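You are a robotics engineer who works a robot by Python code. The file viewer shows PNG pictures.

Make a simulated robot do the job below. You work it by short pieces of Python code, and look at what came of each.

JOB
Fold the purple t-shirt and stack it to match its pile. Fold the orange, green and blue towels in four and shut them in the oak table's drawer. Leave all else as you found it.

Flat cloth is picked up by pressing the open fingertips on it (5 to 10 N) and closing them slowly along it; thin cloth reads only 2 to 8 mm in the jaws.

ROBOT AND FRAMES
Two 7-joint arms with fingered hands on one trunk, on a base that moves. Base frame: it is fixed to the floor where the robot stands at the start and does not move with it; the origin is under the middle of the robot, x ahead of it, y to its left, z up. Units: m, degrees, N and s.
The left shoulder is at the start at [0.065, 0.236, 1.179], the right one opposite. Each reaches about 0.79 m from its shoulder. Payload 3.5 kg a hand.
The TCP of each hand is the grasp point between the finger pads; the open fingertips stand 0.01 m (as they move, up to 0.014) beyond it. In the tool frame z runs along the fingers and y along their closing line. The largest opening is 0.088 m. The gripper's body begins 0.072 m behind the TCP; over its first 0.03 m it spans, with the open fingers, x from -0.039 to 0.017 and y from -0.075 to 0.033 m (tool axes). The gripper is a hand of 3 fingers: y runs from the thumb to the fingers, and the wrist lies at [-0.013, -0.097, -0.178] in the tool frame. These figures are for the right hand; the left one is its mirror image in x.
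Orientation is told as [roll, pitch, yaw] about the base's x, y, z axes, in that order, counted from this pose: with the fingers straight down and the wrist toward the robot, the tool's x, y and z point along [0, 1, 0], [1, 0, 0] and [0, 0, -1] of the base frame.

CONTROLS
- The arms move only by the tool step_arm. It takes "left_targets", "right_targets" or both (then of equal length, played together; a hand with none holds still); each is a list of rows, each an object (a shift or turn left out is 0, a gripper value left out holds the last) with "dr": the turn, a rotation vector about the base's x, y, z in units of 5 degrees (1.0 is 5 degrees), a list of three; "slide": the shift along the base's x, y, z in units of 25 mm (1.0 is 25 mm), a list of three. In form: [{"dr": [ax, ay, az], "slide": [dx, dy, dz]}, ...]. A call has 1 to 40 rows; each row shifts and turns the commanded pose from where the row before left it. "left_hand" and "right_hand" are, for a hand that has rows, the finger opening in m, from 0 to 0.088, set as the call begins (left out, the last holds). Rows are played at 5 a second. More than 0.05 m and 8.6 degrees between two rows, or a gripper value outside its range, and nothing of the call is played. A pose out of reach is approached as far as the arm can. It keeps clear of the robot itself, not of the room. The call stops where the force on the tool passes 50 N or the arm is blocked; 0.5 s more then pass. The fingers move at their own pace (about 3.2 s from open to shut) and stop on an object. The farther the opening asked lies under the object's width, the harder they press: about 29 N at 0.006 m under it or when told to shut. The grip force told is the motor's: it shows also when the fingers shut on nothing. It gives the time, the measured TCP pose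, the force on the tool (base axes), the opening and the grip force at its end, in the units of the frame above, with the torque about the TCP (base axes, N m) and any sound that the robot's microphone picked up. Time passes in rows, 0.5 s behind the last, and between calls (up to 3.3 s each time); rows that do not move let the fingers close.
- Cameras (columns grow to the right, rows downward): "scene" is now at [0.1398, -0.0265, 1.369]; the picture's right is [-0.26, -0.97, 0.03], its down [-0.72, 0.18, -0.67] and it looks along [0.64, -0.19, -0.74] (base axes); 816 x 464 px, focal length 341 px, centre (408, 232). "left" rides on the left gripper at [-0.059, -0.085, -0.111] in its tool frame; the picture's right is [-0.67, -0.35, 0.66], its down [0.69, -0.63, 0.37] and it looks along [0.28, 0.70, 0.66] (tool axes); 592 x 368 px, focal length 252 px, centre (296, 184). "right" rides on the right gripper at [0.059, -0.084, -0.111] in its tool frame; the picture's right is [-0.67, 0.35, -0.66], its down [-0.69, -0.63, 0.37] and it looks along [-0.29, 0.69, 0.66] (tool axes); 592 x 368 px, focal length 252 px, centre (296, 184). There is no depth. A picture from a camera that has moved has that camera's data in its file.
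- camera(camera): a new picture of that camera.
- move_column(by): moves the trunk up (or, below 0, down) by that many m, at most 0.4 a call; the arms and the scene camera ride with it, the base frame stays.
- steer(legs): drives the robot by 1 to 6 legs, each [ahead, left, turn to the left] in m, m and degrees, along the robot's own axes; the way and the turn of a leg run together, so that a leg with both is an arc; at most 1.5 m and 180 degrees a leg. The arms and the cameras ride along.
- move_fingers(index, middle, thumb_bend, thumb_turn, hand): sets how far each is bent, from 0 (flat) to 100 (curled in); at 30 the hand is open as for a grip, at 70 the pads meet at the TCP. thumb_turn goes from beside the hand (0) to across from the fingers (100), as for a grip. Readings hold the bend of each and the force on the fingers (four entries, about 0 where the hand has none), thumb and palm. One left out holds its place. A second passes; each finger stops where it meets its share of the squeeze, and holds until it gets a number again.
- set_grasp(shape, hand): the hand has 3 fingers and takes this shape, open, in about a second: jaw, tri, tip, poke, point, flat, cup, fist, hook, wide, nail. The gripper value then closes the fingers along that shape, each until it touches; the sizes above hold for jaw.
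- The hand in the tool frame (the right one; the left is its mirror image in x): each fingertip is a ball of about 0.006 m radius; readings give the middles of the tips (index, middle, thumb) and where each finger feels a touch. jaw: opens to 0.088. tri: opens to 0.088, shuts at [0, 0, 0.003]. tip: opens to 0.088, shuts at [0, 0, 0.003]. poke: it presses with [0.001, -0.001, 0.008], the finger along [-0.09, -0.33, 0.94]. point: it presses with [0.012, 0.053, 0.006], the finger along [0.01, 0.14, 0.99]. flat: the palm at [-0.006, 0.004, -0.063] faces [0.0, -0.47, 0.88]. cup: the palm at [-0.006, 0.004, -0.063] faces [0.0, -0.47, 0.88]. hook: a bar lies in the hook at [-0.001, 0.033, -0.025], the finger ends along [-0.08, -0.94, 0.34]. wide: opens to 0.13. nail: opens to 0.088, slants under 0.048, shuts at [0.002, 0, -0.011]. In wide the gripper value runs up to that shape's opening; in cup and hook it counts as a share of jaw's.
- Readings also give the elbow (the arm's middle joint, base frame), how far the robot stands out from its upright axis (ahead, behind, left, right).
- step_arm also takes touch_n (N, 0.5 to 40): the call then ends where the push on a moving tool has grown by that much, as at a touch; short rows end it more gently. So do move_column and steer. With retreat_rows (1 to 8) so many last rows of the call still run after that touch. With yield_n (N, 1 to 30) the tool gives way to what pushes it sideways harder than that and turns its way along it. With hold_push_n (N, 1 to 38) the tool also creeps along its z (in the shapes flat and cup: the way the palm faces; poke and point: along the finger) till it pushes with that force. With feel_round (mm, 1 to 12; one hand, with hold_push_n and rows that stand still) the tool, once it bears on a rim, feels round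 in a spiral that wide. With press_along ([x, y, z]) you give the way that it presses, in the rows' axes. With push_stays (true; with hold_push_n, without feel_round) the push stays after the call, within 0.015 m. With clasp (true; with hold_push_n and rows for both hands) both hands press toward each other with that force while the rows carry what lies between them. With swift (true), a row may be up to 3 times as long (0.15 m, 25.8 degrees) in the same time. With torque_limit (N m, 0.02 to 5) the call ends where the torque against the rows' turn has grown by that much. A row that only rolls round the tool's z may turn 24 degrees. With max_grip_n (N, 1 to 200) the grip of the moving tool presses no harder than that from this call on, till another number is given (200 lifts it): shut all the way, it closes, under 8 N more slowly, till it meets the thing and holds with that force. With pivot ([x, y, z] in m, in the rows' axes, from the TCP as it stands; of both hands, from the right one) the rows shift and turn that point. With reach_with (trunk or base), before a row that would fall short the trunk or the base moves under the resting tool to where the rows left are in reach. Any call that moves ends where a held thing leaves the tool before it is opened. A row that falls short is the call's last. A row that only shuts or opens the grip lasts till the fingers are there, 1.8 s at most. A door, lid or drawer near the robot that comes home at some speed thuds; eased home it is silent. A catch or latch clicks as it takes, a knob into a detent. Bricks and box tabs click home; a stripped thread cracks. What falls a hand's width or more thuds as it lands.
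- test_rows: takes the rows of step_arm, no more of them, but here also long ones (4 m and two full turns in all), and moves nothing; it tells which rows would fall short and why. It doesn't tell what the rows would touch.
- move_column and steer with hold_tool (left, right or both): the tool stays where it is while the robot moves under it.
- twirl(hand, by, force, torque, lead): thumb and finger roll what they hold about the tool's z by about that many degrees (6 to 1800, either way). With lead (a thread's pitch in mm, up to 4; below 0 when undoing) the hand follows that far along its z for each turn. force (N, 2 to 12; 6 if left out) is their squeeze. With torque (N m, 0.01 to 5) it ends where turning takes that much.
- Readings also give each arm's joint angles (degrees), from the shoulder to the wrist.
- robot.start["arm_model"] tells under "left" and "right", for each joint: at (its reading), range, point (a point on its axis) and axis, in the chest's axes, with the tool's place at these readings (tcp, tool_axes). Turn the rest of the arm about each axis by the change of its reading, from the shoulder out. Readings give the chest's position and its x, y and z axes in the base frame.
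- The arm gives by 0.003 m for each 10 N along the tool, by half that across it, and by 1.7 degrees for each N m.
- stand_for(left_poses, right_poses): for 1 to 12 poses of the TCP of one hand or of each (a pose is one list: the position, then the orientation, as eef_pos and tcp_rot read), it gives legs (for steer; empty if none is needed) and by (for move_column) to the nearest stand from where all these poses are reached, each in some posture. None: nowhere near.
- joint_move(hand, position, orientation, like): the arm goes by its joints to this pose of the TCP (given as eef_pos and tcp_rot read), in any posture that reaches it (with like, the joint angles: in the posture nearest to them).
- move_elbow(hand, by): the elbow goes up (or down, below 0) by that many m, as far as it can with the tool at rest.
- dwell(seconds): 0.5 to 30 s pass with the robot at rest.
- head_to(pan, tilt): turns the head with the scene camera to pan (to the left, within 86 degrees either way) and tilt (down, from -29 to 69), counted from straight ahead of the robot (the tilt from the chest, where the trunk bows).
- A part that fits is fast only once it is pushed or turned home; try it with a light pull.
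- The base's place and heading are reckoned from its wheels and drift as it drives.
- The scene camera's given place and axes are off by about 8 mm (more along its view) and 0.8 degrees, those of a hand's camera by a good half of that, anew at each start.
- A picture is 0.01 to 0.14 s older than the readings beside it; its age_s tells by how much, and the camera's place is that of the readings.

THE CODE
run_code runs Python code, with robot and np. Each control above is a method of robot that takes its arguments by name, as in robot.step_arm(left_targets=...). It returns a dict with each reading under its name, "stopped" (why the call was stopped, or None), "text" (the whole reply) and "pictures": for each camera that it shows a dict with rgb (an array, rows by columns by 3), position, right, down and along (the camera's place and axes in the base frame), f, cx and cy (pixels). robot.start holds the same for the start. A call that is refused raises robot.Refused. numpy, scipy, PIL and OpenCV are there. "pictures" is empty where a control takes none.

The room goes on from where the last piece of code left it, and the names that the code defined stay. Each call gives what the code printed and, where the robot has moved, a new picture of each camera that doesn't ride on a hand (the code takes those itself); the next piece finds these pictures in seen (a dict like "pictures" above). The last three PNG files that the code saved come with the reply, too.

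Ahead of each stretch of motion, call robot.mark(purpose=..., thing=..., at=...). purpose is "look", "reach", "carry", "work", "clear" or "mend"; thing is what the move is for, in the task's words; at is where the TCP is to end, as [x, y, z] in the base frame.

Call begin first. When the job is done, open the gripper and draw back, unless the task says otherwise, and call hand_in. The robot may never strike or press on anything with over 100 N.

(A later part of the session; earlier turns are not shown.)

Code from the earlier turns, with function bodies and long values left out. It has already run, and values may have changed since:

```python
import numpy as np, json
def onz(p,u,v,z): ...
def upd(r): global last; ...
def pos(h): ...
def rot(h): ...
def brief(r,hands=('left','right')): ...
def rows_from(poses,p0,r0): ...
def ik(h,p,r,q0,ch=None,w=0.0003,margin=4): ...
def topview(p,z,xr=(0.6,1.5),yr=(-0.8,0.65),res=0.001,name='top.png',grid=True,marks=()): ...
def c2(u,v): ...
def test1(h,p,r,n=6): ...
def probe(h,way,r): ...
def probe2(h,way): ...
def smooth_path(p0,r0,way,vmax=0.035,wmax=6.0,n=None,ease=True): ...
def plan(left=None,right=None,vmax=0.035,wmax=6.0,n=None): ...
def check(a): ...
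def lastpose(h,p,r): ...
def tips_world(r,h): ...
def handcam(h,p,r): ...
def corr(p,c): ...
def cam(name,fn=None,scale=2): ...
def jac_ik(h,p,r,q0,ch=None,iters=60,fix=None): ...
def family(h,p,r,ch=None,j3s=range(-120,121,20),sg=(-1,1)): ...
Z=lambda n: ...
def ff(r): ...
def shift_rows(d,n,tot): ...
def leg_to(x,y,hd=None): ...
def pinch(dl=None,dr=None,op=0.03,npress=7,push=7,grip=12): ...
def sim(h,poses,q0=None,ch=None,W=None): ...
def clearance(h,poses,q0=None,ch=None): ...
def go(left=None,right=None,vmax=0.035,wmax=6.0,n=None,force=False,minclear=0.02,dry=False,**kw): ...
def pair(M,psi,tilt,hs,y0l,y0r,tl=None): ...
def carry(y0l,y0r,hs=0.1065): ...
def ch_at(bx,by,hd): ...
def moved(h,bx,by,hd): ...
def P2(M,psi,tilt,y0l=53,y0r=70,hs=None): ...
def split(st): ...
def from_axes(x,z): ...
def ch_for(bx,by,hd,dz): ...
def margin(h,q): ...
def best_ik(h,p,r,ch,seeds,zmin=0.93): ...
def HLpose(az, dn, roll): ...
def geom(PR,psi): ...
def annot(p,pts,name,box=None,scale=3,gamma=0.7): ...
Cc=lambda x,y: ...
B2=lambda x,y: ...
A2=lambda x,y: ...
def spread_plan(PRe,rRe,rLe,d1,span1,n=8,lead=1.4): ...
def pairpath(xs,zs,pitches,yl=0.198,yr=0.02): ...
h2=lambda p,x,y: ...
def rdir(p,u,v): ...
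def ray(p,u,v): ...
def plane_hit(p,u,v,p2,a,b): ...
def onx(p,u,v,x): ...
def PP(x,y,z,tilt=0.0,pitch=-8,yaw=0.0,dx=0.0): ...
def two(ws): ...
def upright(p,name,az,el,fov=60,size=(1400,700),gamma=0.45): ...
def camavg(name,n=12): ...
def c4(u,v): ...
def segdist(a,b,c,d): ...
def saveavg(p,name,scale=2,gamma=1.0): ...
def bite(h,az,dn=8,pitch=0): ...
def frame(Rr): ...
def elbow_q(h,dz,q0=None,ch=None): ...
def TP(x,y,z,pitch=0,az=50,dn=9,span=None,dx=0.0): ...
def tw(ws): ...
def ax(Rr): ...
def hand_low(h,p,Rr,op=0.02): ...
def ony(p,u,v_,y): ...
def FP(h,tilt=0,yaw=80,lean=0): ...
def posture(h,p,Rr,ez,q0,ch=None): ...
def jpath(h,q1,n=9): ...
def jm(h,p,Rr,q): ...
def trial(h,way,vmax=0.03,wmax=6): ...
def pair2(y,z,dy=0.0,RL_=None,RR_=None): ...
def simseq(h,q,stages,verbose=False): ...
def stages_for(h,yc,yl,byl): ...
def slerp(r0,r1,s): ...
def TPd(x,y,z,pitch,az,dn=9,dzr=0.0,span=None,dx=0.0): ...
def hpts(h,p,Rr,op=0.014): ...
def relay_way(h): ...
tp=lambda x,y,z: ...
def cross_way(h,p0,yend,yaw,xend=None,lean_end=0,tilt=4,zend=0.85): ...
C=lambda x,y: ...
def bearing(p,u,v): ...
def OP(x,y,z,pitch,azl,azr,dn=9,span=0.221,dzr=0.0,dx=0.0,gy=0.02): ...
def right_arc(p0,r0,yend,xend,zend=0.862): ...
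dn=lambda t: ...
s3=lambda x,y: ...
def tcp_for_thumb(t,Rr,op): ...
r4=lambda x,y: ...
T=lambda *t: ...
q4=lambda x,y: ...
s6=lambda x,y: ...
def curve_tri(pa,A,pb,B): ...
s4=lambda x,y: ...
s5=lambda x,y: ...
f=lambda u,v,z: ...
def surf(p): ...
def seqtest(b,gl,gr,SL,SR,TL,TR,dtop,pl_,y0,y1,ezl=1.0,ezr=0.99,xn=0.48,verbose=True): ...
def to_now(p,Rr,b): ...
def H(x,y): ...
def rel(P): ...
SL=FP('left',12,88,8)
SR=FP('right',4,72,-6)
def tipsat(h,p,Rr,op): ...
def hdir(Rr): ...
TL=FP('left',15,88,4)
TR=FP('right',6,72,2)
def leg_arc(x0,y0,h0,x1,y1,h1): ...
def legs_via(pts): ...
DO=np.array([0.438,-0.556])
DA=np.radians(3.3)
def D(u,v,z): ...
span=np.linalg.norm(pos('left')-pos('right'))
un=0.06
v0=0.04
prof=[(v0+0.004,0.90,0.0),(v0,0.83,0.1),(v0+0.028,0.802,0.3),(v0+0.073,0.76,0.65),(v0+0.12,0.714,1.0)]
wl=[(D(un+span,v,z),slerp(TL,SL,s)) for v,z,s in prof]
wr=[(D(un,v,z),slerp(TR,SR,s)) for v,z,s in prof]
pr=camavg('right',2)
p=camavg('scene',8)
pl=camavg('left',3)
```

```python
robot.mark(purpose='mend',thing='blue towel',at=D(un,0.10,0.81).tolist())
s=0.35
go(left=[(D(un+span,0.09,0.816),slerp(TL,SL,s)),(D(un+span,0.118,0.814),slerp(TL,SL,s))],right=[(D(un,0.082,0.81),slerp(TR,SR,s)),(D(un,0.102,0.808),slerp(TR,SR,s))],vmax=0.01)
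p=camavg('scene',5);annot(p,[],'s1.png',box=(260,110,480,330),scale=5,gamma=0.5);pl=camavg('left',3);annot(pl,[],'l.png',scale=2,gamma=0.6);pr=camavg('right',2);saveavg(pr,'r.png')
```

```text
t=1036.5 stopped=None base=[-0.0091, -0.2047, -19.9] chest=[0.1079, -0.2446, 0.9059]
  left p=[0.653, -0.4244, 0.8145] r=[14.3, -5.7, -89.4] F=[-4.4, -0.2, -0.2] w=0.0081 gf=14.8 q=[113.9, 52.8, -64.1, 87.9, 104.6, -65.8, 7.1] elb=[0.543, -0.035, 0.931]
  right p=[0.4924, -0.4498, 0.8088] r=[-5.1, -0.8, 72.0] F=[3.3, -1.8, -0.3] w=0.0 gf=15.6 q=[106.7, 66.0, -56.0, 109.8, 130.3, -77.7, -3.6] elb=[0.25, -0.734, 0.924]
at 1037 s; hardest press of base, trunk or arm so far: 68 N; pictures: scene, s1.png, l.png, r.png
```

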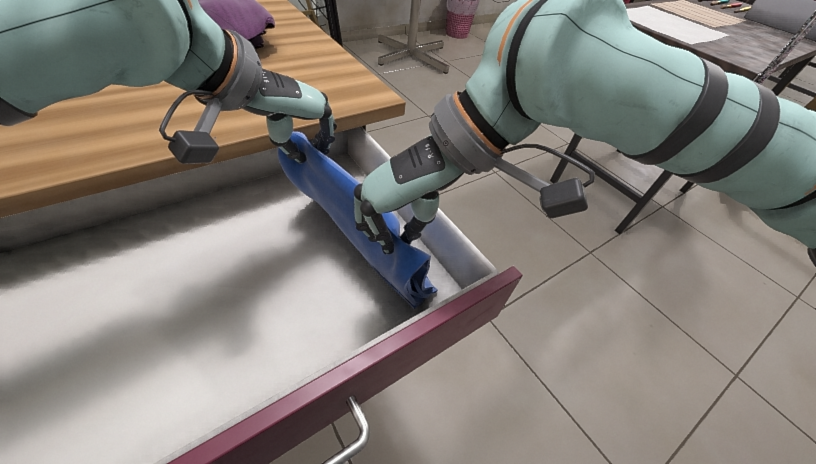

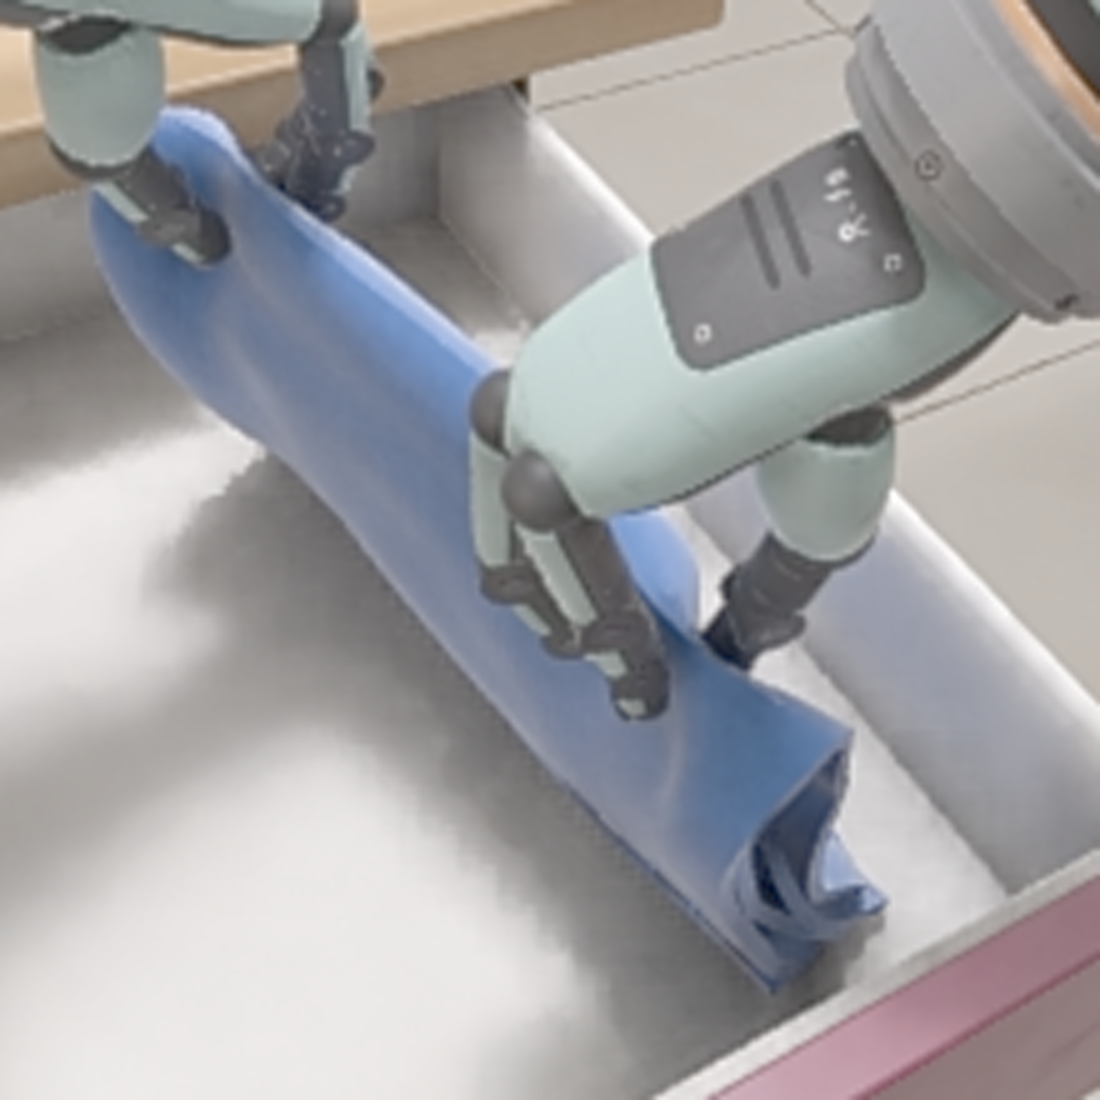

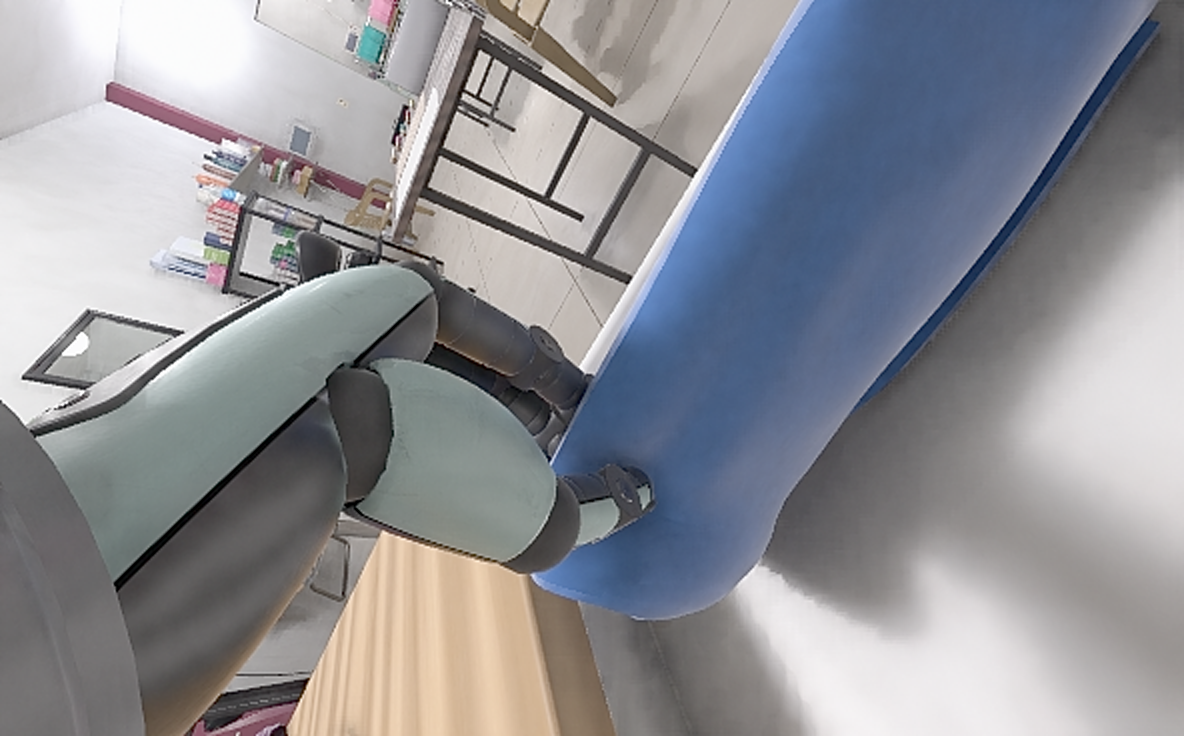

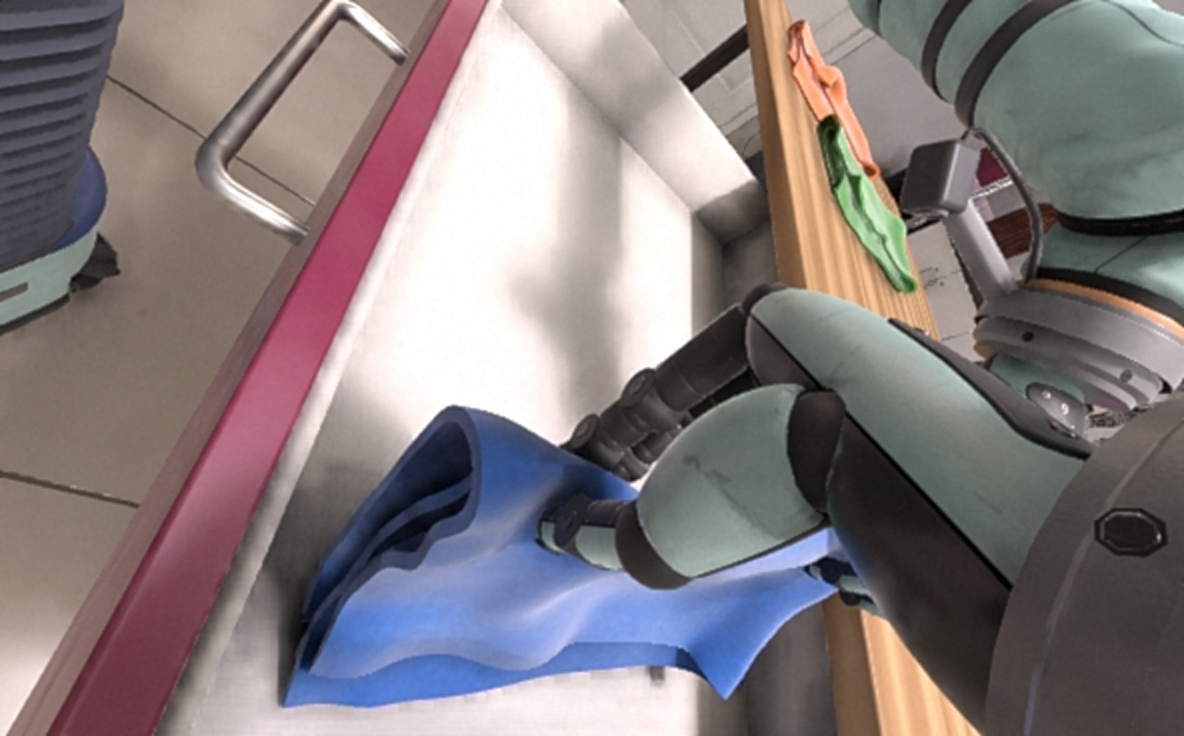

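```python
def both(prof,u,span,Rl,Rr_):
    return [(D(u+span,v,z),Rl(s)) for v,z,s in prof],[(D(u,v,z),Rr_(s)) for v,z,s in prof]
fl=lambda s:slerp(TL,SL,s);fr=lambda s:slerp(TR,SR,s)
robot.mark(purpose='mend',thing='blue towel',at=D(un,0.09,0.808).tolist())
wl,wr=both([(0.09,0.842,0.35),(0.018,0.838,0.35)],un,span,fl,fr)
go(left=wl,right=wr,vmax=0.016)
pts=[(0.036,0.830),(0.056,0.823),(0.076,0.816),(0.09,0.808)]
a={}
for h,u,f in(('left',un+span,fl),('right',un,fr)):
    a[h+'_targets']=rows_from([(D(u,v,z),f(0.35)) for v,z in pts],pos(h),rot(h))
r=upd(robot.step_arm(**a));brief(r)
p=camavg('scene',5);annot(p,[],'s1.png',box=(260,110,480,330),scale=5,gamma=0.5);pl=camavg('left',3);annot(pl,[],'l.png',scale=2,gamma=0.6);pr=camavg('right',2);saveavg(pr,'r.png')
```

```text
t=1039.2 stopped=None base=[-0.0091, -0.2047, -19.9] chest=[0.1079, -0.2453, 0.9059]
  left p=[0.6591, -0.526, 0.8376] r=[13.8, -5.7, -89.1] F=[-2.4, -1.4, -0.1] w=0.0081 gf=15.2 q=[121.7, 32.5, -64.1, 61.1, 106.1, -68.6, 1.8] elb=[0.525, -0.147, 0.943]
  right p=[0.4966, -0.5353, 0.8368] r=[-5.0, -0.9, 72.0] F=[2.4, 1.7, 0.9] w=0.0 gf=14.9 q=[104.8, 73.8, -51.6, 101.1, 143.4, -87.4, -14.5] elb=[0.214, -0.753, 0.934]
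t=1041.0 stopped=None base=[-0.0091, -0.2047, -19.9] chest=[0.108, -0.2448, 0.9059]
  left p=[0.6553, -0.4526, 0.8079] r=[13.8, -5.8, -89.1] F=[-2.0, 1.5, -0.9] w=0.0081 gf=15.5 q=[115.1, 47.6, -65.3, 82.2, 103.7, -64.8, 6.5] elb=[0.543, -0.063, 0.928]
  right p=[0.4928, -0.4627, 0.8081] r=[-5.0, -0.9, 72.0] F=[-0.1, -0.2, 1.6] w=0.0 gf=15.3 q=[105.9, 67.5, -55.6, 109.1, 131.8, -78.2, -5.7] elb=[0.243, -0.738, 0.924]
at 1041 s; hardest press of base, trunk or arm so far: 68 N; pictures: scene, s1.png, l.png, r.png
```

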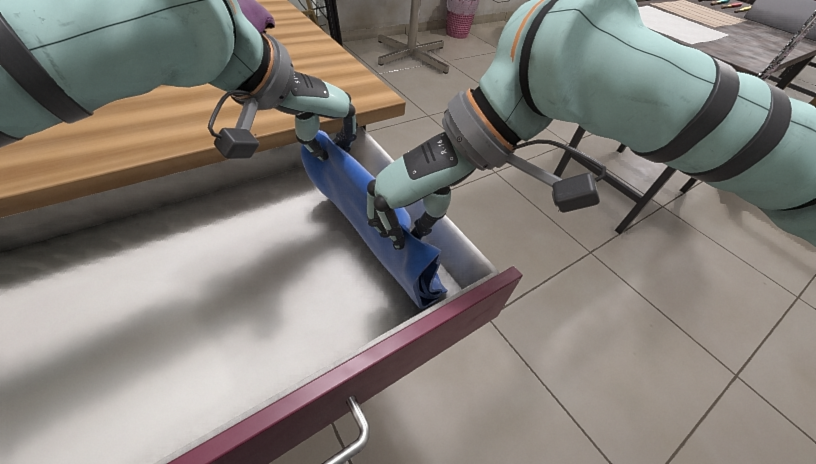

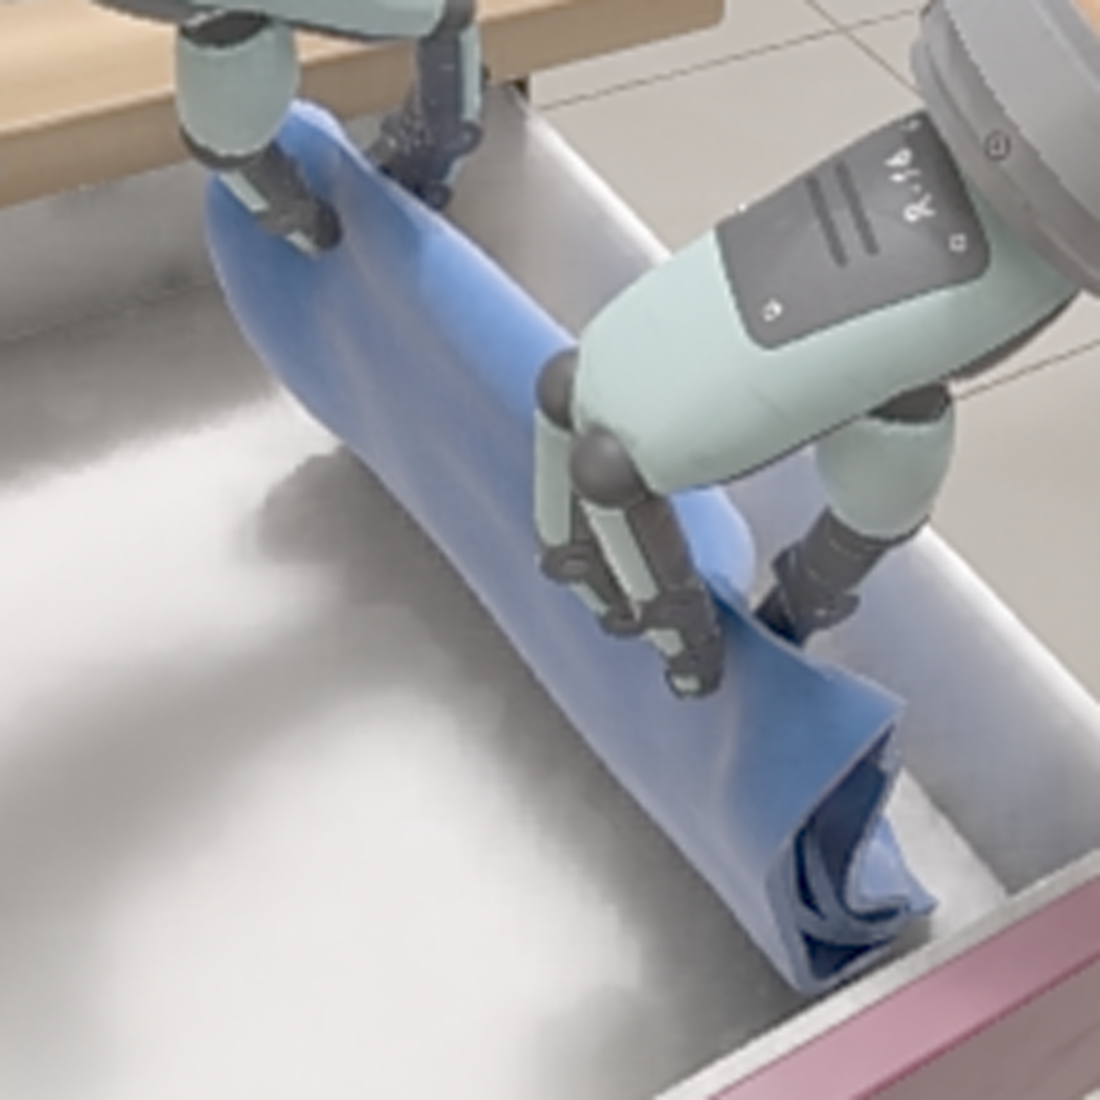

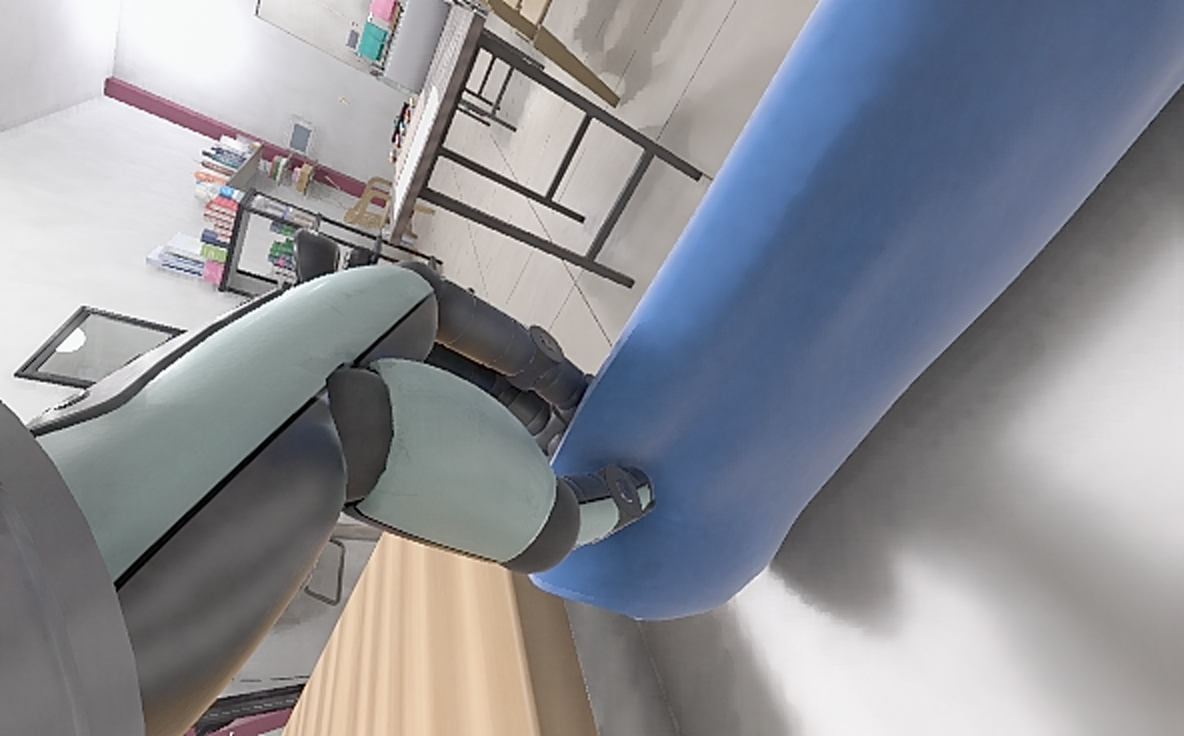

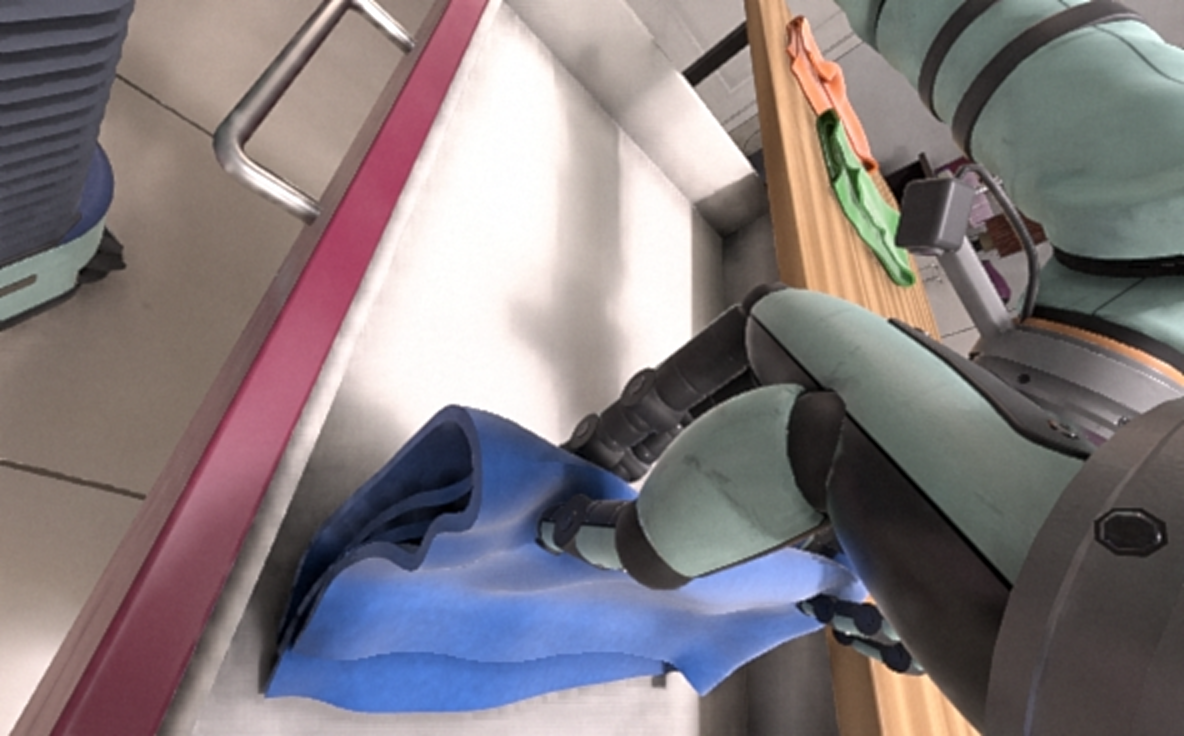

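```python
def uv(P):
    d=np.array(P)[:2]-DO;return np.array([d[0]*np.cos(DA)+d[1]*np.sin(DA),-d[0]*np.sin(DA)+d[1]*np.cos(DA)]).round(3)
print([uv(onz(pr,*H(*x),0.69)) for x in [(268,695),(450,712),(650,680)]])
wl,wr=both([(0.126,0.768,0.65),(0.17,0.716,1.0)],un,span,fl,fr)
robot.mark(purpose='carry',thing='blue towel',at=wr[-1][0].tolist())
go(left=wl,right=wr,vmax=0.014,dry=True)
go(left=wl,right=wr,vmax=0.014)
p=camavg('scene',5);annot(p,[],'s1.png',box=(200,110,500,380),scale=4,gamma=0.5);pl=camavg('left',3);annot(pl,[],'l.png',scale=2,gamma=0.6);pr=camavg('right',2);saveavg(pr,'r.png')
```

```text
[array([0.033, 0.024]), array([0.107, 0.022]), array([0.242, 0.043])]
clear left 0.04 (11, np.float64(0.0)) end q [ 99.  60. -64.  97.  97. -52.   0.] elbow [0.54  0.022 0.873] maxerr 0.0002
clear right 0.065 (11, np.float64(0.2)) end q [104.  53. -66. 112. 111. -72.   7.] elbow [ 0.3   -0.697  0.884] maxerr 0.0002
rows 12 ok True
t=1043.8 stopped=None base=[-0.0091, -0.2047, -19.9] chest=[0.108, -0.244, 0.9059]
  left p=[0.6503, -0.3729, 0.7167] r=[12.5, -8.2, -89.9] F=[-3.4, -1.5, 1.9] w=0.0081 gf=14.9 q=[98.1, 60.3, -62.9, 97.7, 96.4, -52.8, 0.6] elb=[0.535, 0.024, 0.875]
  right p=[0.4879, -0.3827, 0.7164] r=[-3.7, 4.8, 72.1] F=[3.3, -1.2, 1.7] w=0.0 gf=15.1 q=[104.3, 53.2, -65.4, 111.9, 111.4, -73.1, 7.7] elb=[0.297, -0.696, 0.886]
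at 1044 s; hardest press of base, trunk or arm so far: 68 N; pictures: scene, s1.png, l.png, r.png
```

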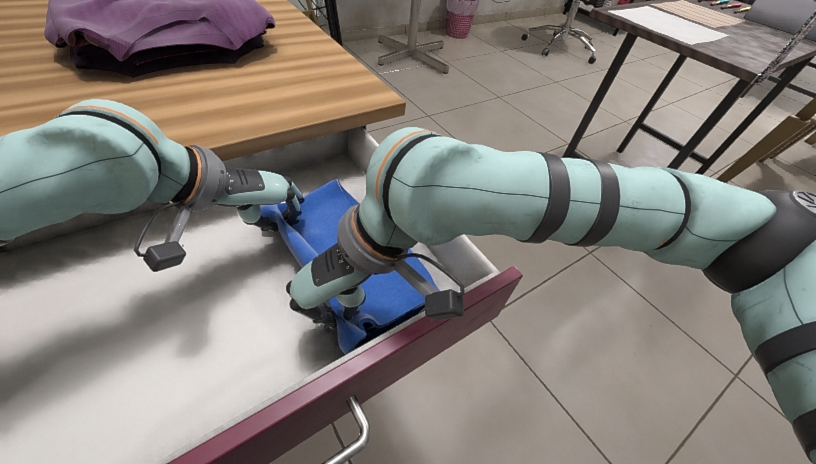

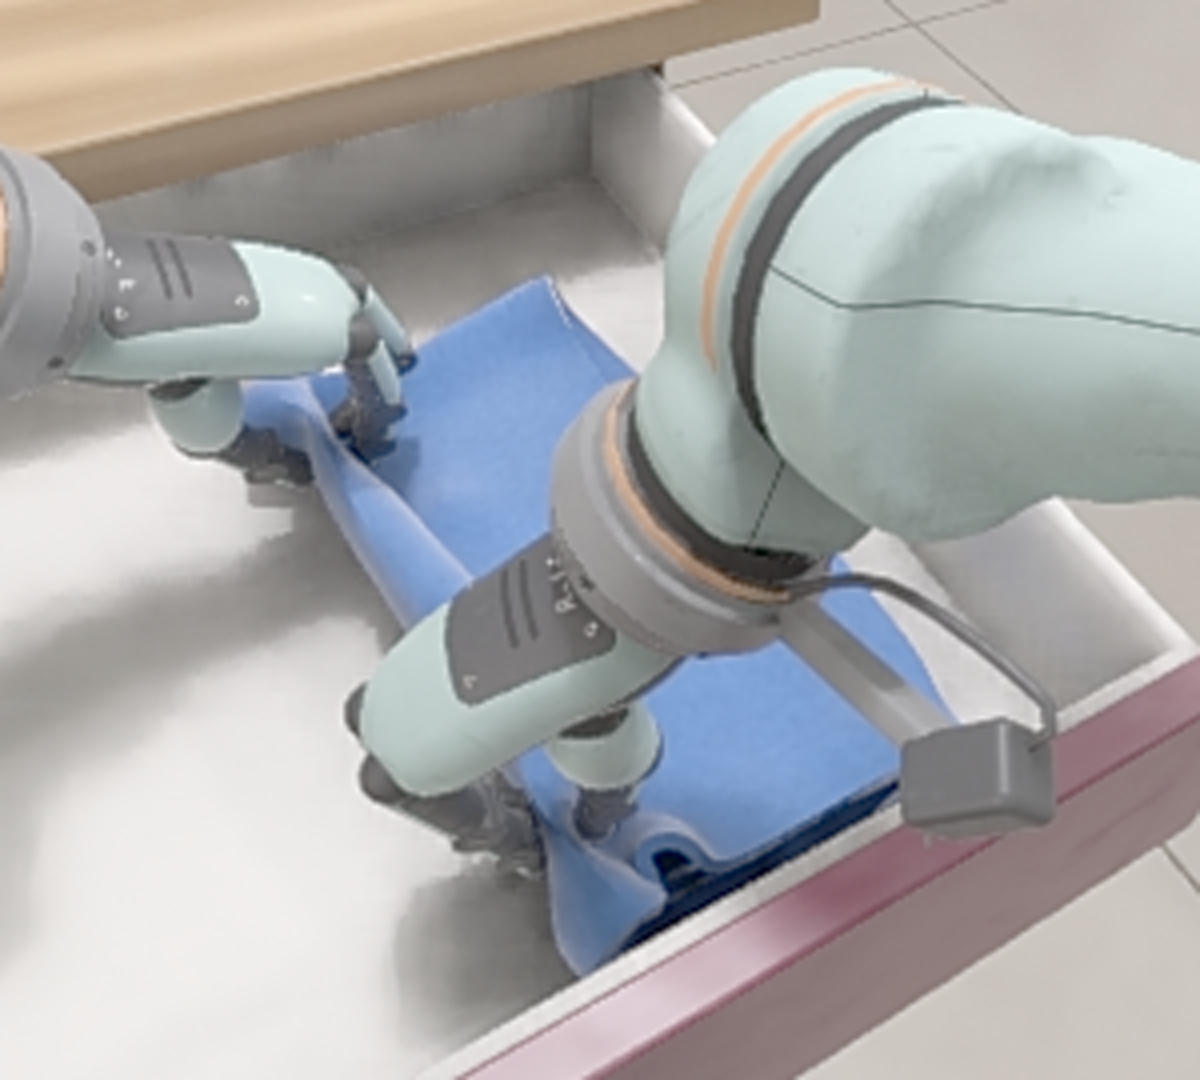

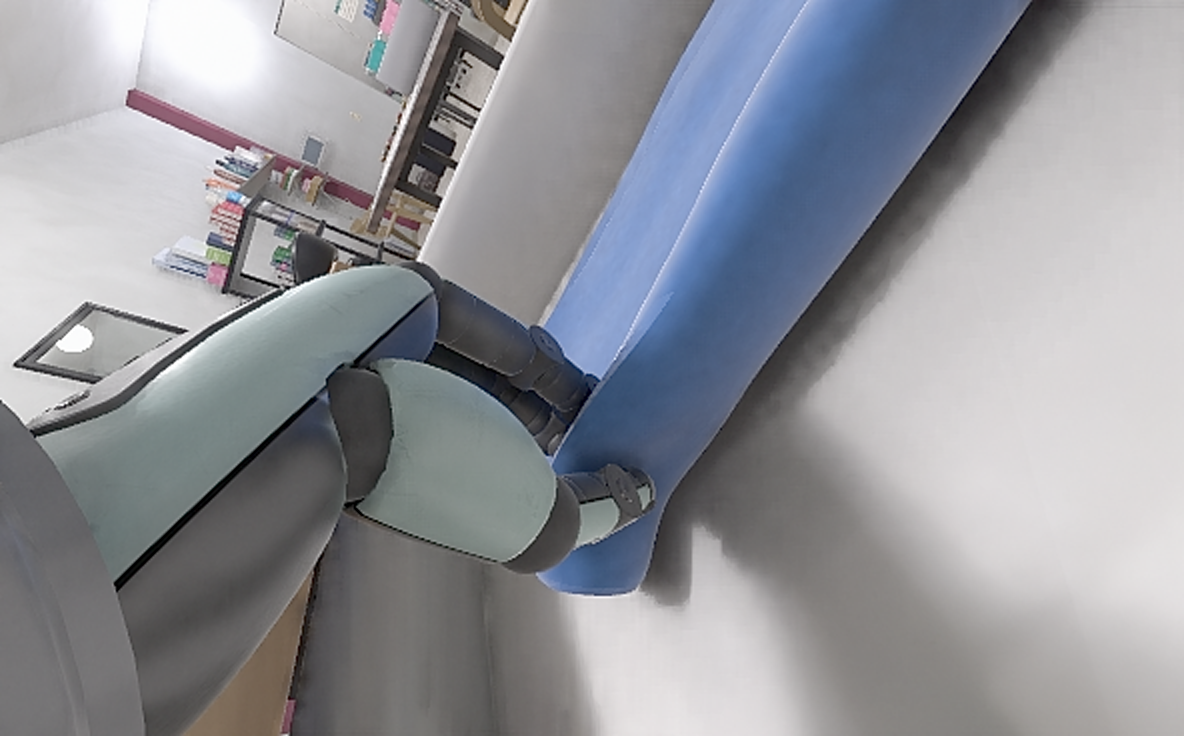

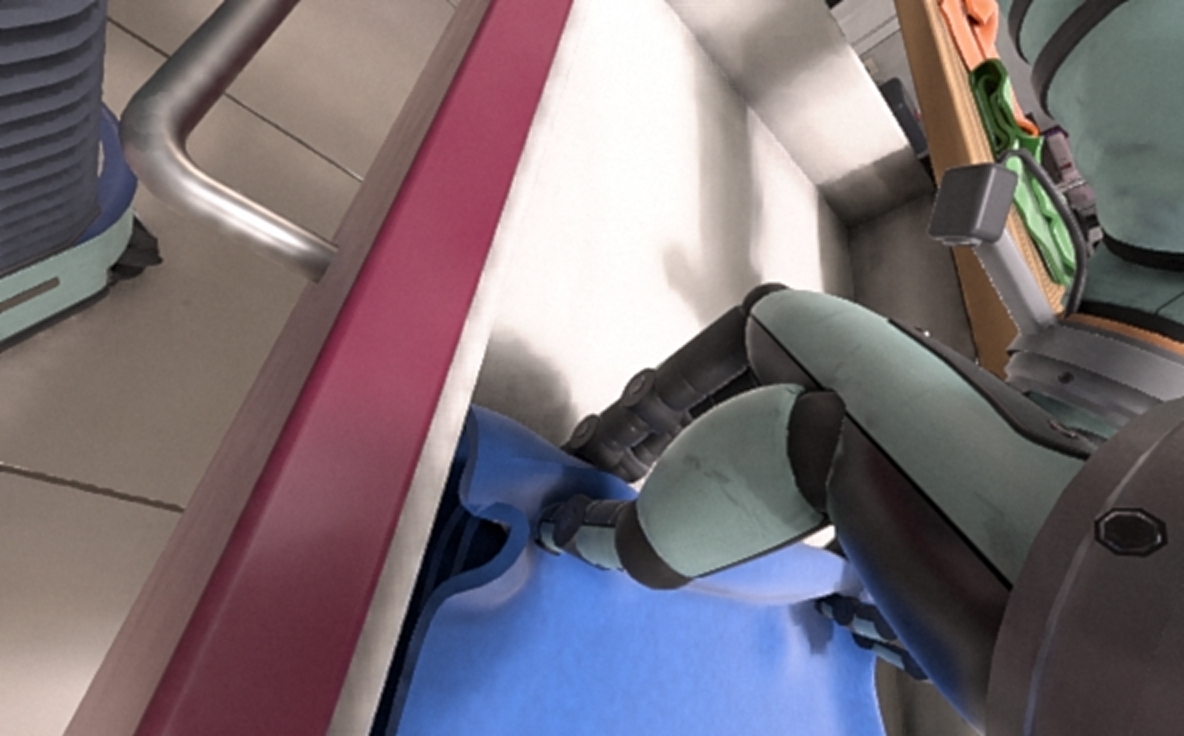

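```python
robot.mark(purpose='clear',thing='blue towel',at=(pos('right')+[0,0.02,0.06]).tolist())
a={}
for h,d in(('left',-hdir(SL)),('right',hdir(SR))):
    a[h+'_targets']=shift_rows(d*0.02+[0,0,-0.002],8,8)+shift_rows(np.array([0,0,0.06]),4,4)
r=upd(robot.step_arm(**a,left_hand=0.05,right_hand=0.05));brief(r)
p=camavg('scene',5);annot(p,[],'s1.png',box=(200,110,500,380),scale=4,gamma=0.5);pl=camavg('left',3);annot(pl,[],'l.png',scale=2,gamma=0.6);pr=camavg('right',2);saveavg(pr,'r.png')
```

```text
t=1047.3 stopped=None base=[-0.0091, -0.2047, -19.9] chest=[0.1083, -0.2441, 0.9054]
  left p=[0.6505, -0.3532, 0.7744] r=[12.5, -8.0, -89.9] F=[-0.9, 0.5, 0.9] w=0.0525 gf=0.0 q=[103.6, 65.7, -61.6, 100.0, 105.3, -58.0, 1.0] elb=[0.532, 0.041, 0.908]
  right p=[0.494, -0.3631, 0.7743] r=[-3.7, 4.8, 72.1] F=[0.7, 0.0, 0.8] w=0.0496 gf=0.0 q=[112.6, 51.2, -64.1, 109.0, 119.1, -77.6, 11.6] elb=[0.312, -0.679, 0.921]
at 1047 s; hardest press of base, trunk or arm so far: 68 N; pictures: scene, s1.png, l.png, r.png
```

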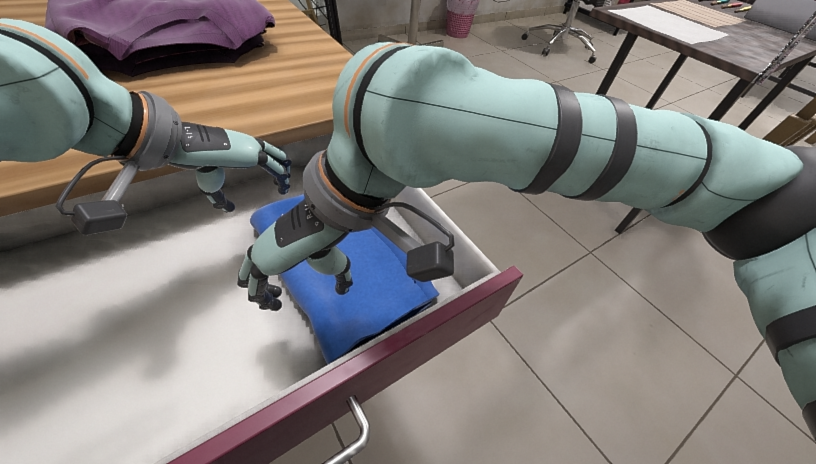

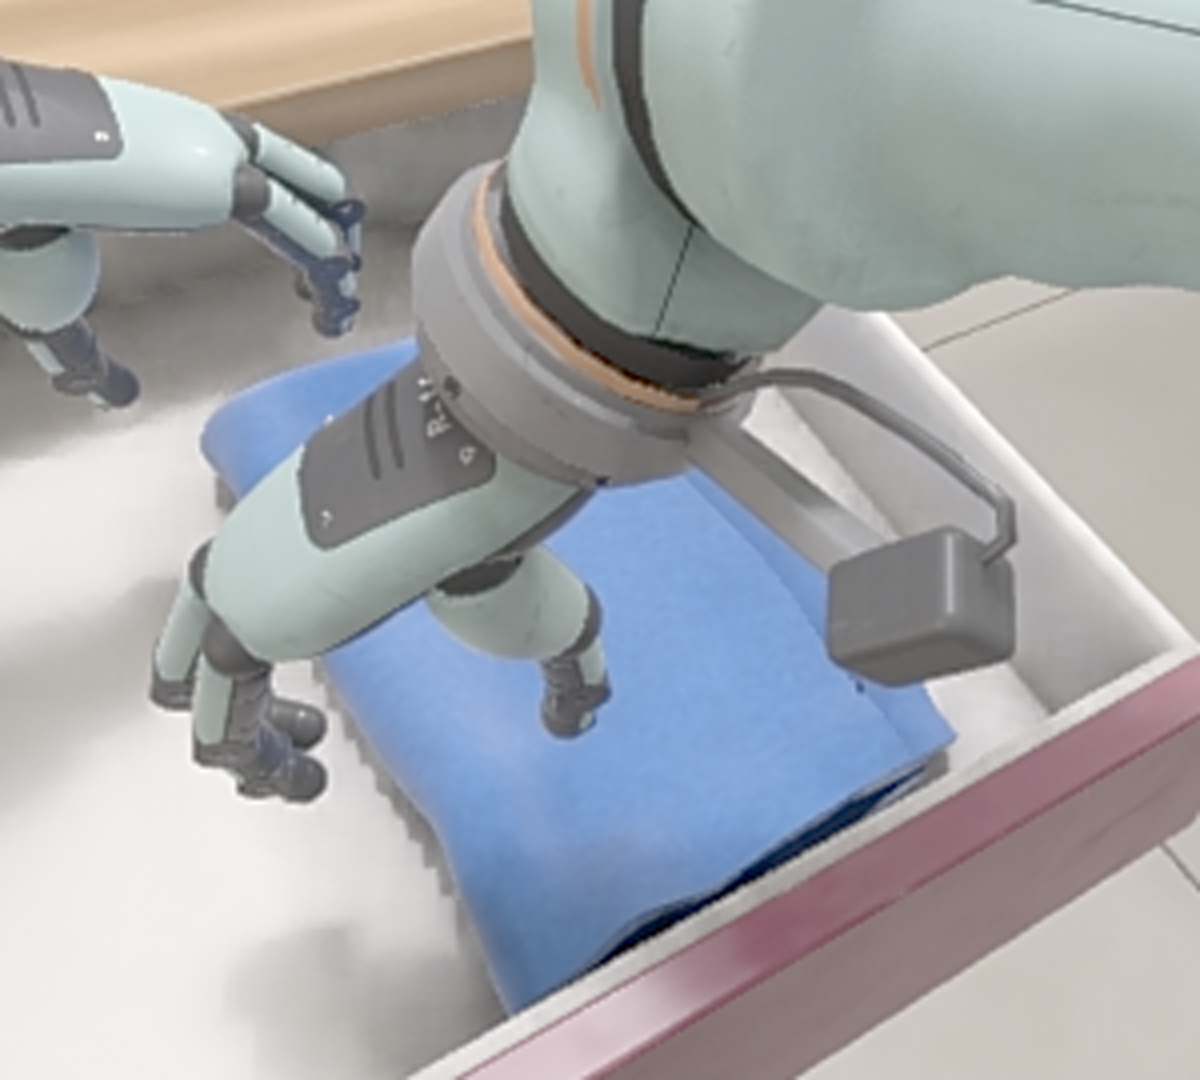

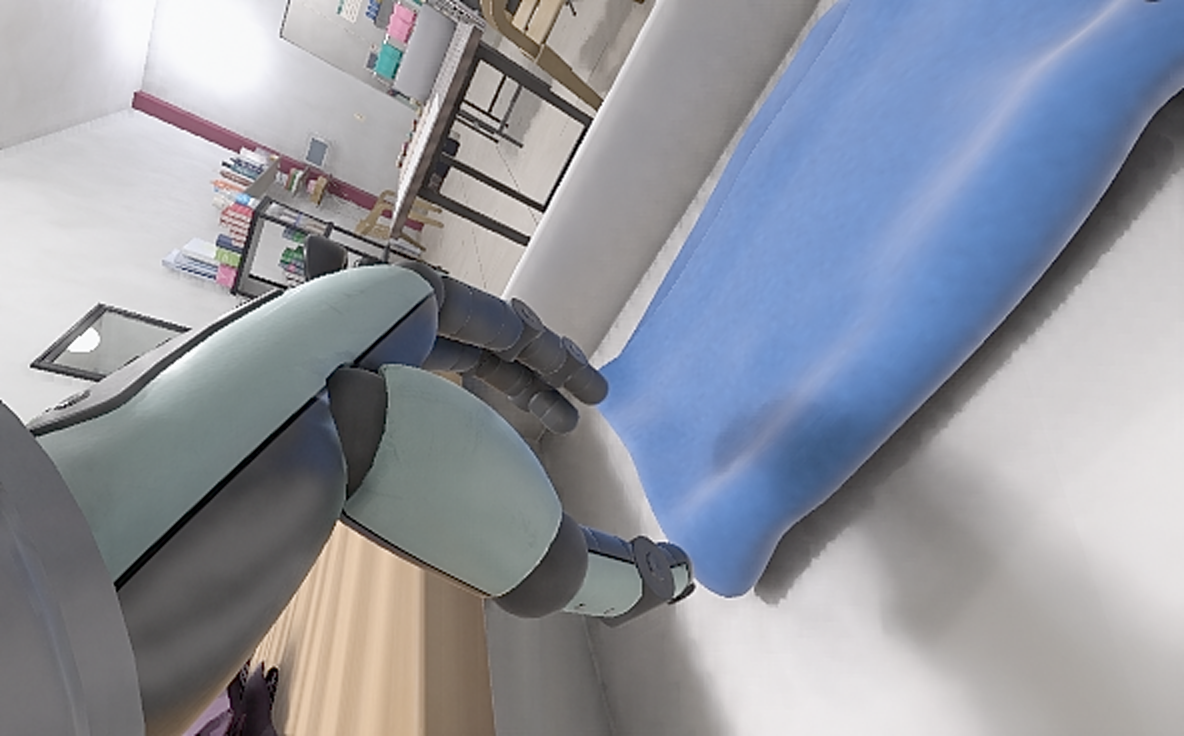

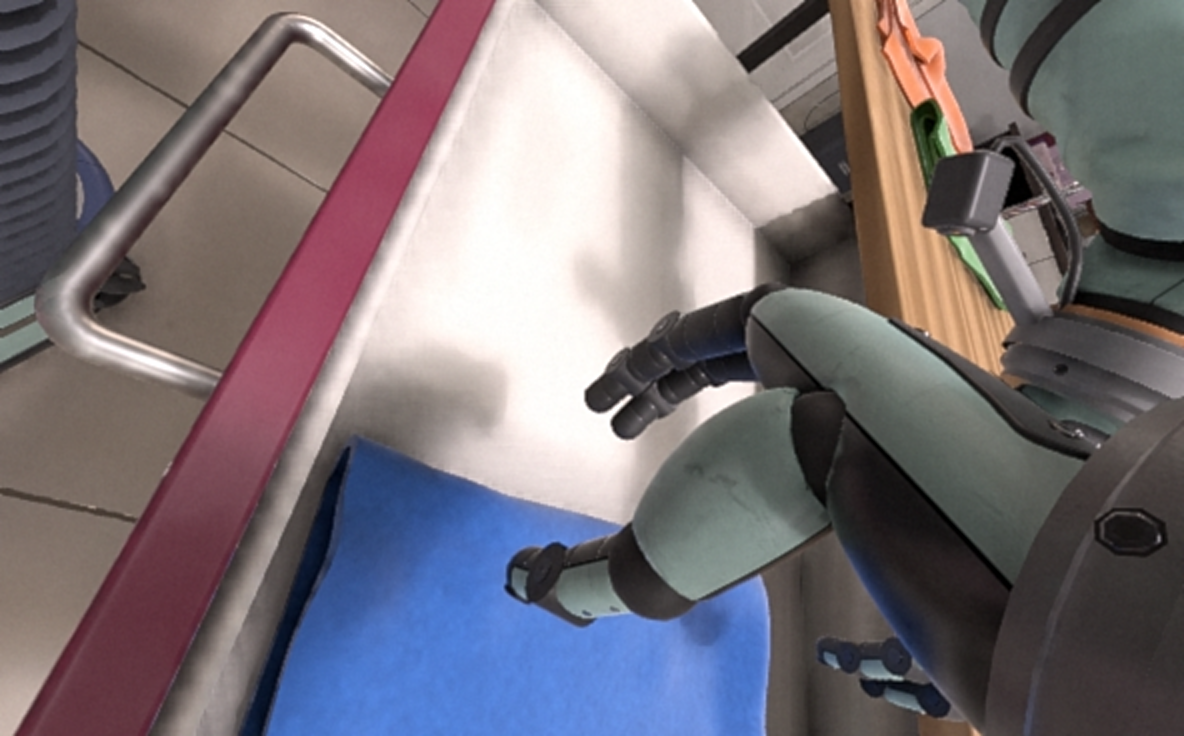

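```python
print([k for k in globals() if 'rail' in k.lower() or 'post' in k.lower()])
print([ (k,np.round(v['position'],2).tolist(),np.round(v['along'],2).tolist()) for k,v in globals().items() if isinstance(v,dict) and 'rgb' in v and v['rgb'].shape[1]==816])
saveavg(robot.start['pictures']['scene'],'s0.png')
print('blue in drawer',[uv(onz(p,*x,z)) for x,z in [((438.5,294.5),0.695),((329,365),0.70),((250,220),0.705)]])
```

```text
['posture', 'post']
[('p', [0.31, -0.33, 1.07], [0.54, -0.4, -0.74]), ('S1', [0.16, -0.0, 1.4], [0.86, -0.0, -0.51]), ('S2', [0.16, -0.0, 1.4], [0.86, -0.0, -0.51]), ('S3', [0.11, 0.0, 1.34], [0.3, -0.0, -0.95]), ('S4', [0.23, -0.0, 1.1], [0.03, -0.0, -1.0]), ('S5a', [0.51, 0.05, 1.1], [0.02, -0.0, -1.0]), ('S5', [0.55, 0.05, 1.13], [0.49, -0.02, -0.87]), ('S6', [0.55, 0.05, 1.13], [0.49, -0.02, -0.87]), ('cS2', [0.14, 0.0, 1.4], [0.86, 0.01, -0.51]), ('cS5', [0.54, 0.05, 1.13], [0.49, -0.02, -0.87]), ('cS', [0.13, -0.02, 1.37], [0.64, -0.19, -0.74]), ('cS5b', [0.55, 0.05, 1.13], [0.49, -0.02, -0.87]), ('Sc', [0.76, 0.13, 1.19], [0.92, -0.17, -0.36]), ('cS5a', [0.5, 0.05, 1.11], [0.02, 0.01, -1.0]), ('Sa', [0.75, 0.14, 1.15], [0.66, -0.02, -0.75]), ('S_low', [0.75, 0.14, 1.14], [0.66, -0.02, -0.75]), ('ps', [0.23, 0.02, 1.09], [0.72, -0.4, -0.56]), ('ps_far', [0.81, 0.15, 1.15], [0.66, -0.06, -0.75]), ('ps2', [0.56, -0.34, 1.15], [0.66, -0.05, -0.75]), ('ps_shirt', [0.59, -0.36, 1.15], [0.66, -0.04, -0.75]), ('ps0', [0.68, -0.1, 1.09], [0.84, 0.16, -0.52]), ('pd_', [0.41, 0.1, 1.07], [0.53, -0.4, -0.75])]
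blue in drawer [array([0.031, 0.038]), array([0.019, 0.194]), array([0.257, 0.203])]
at 1047 s; hardest press of base, trunk or arm so far: 68 N; pictures: s0.png
```

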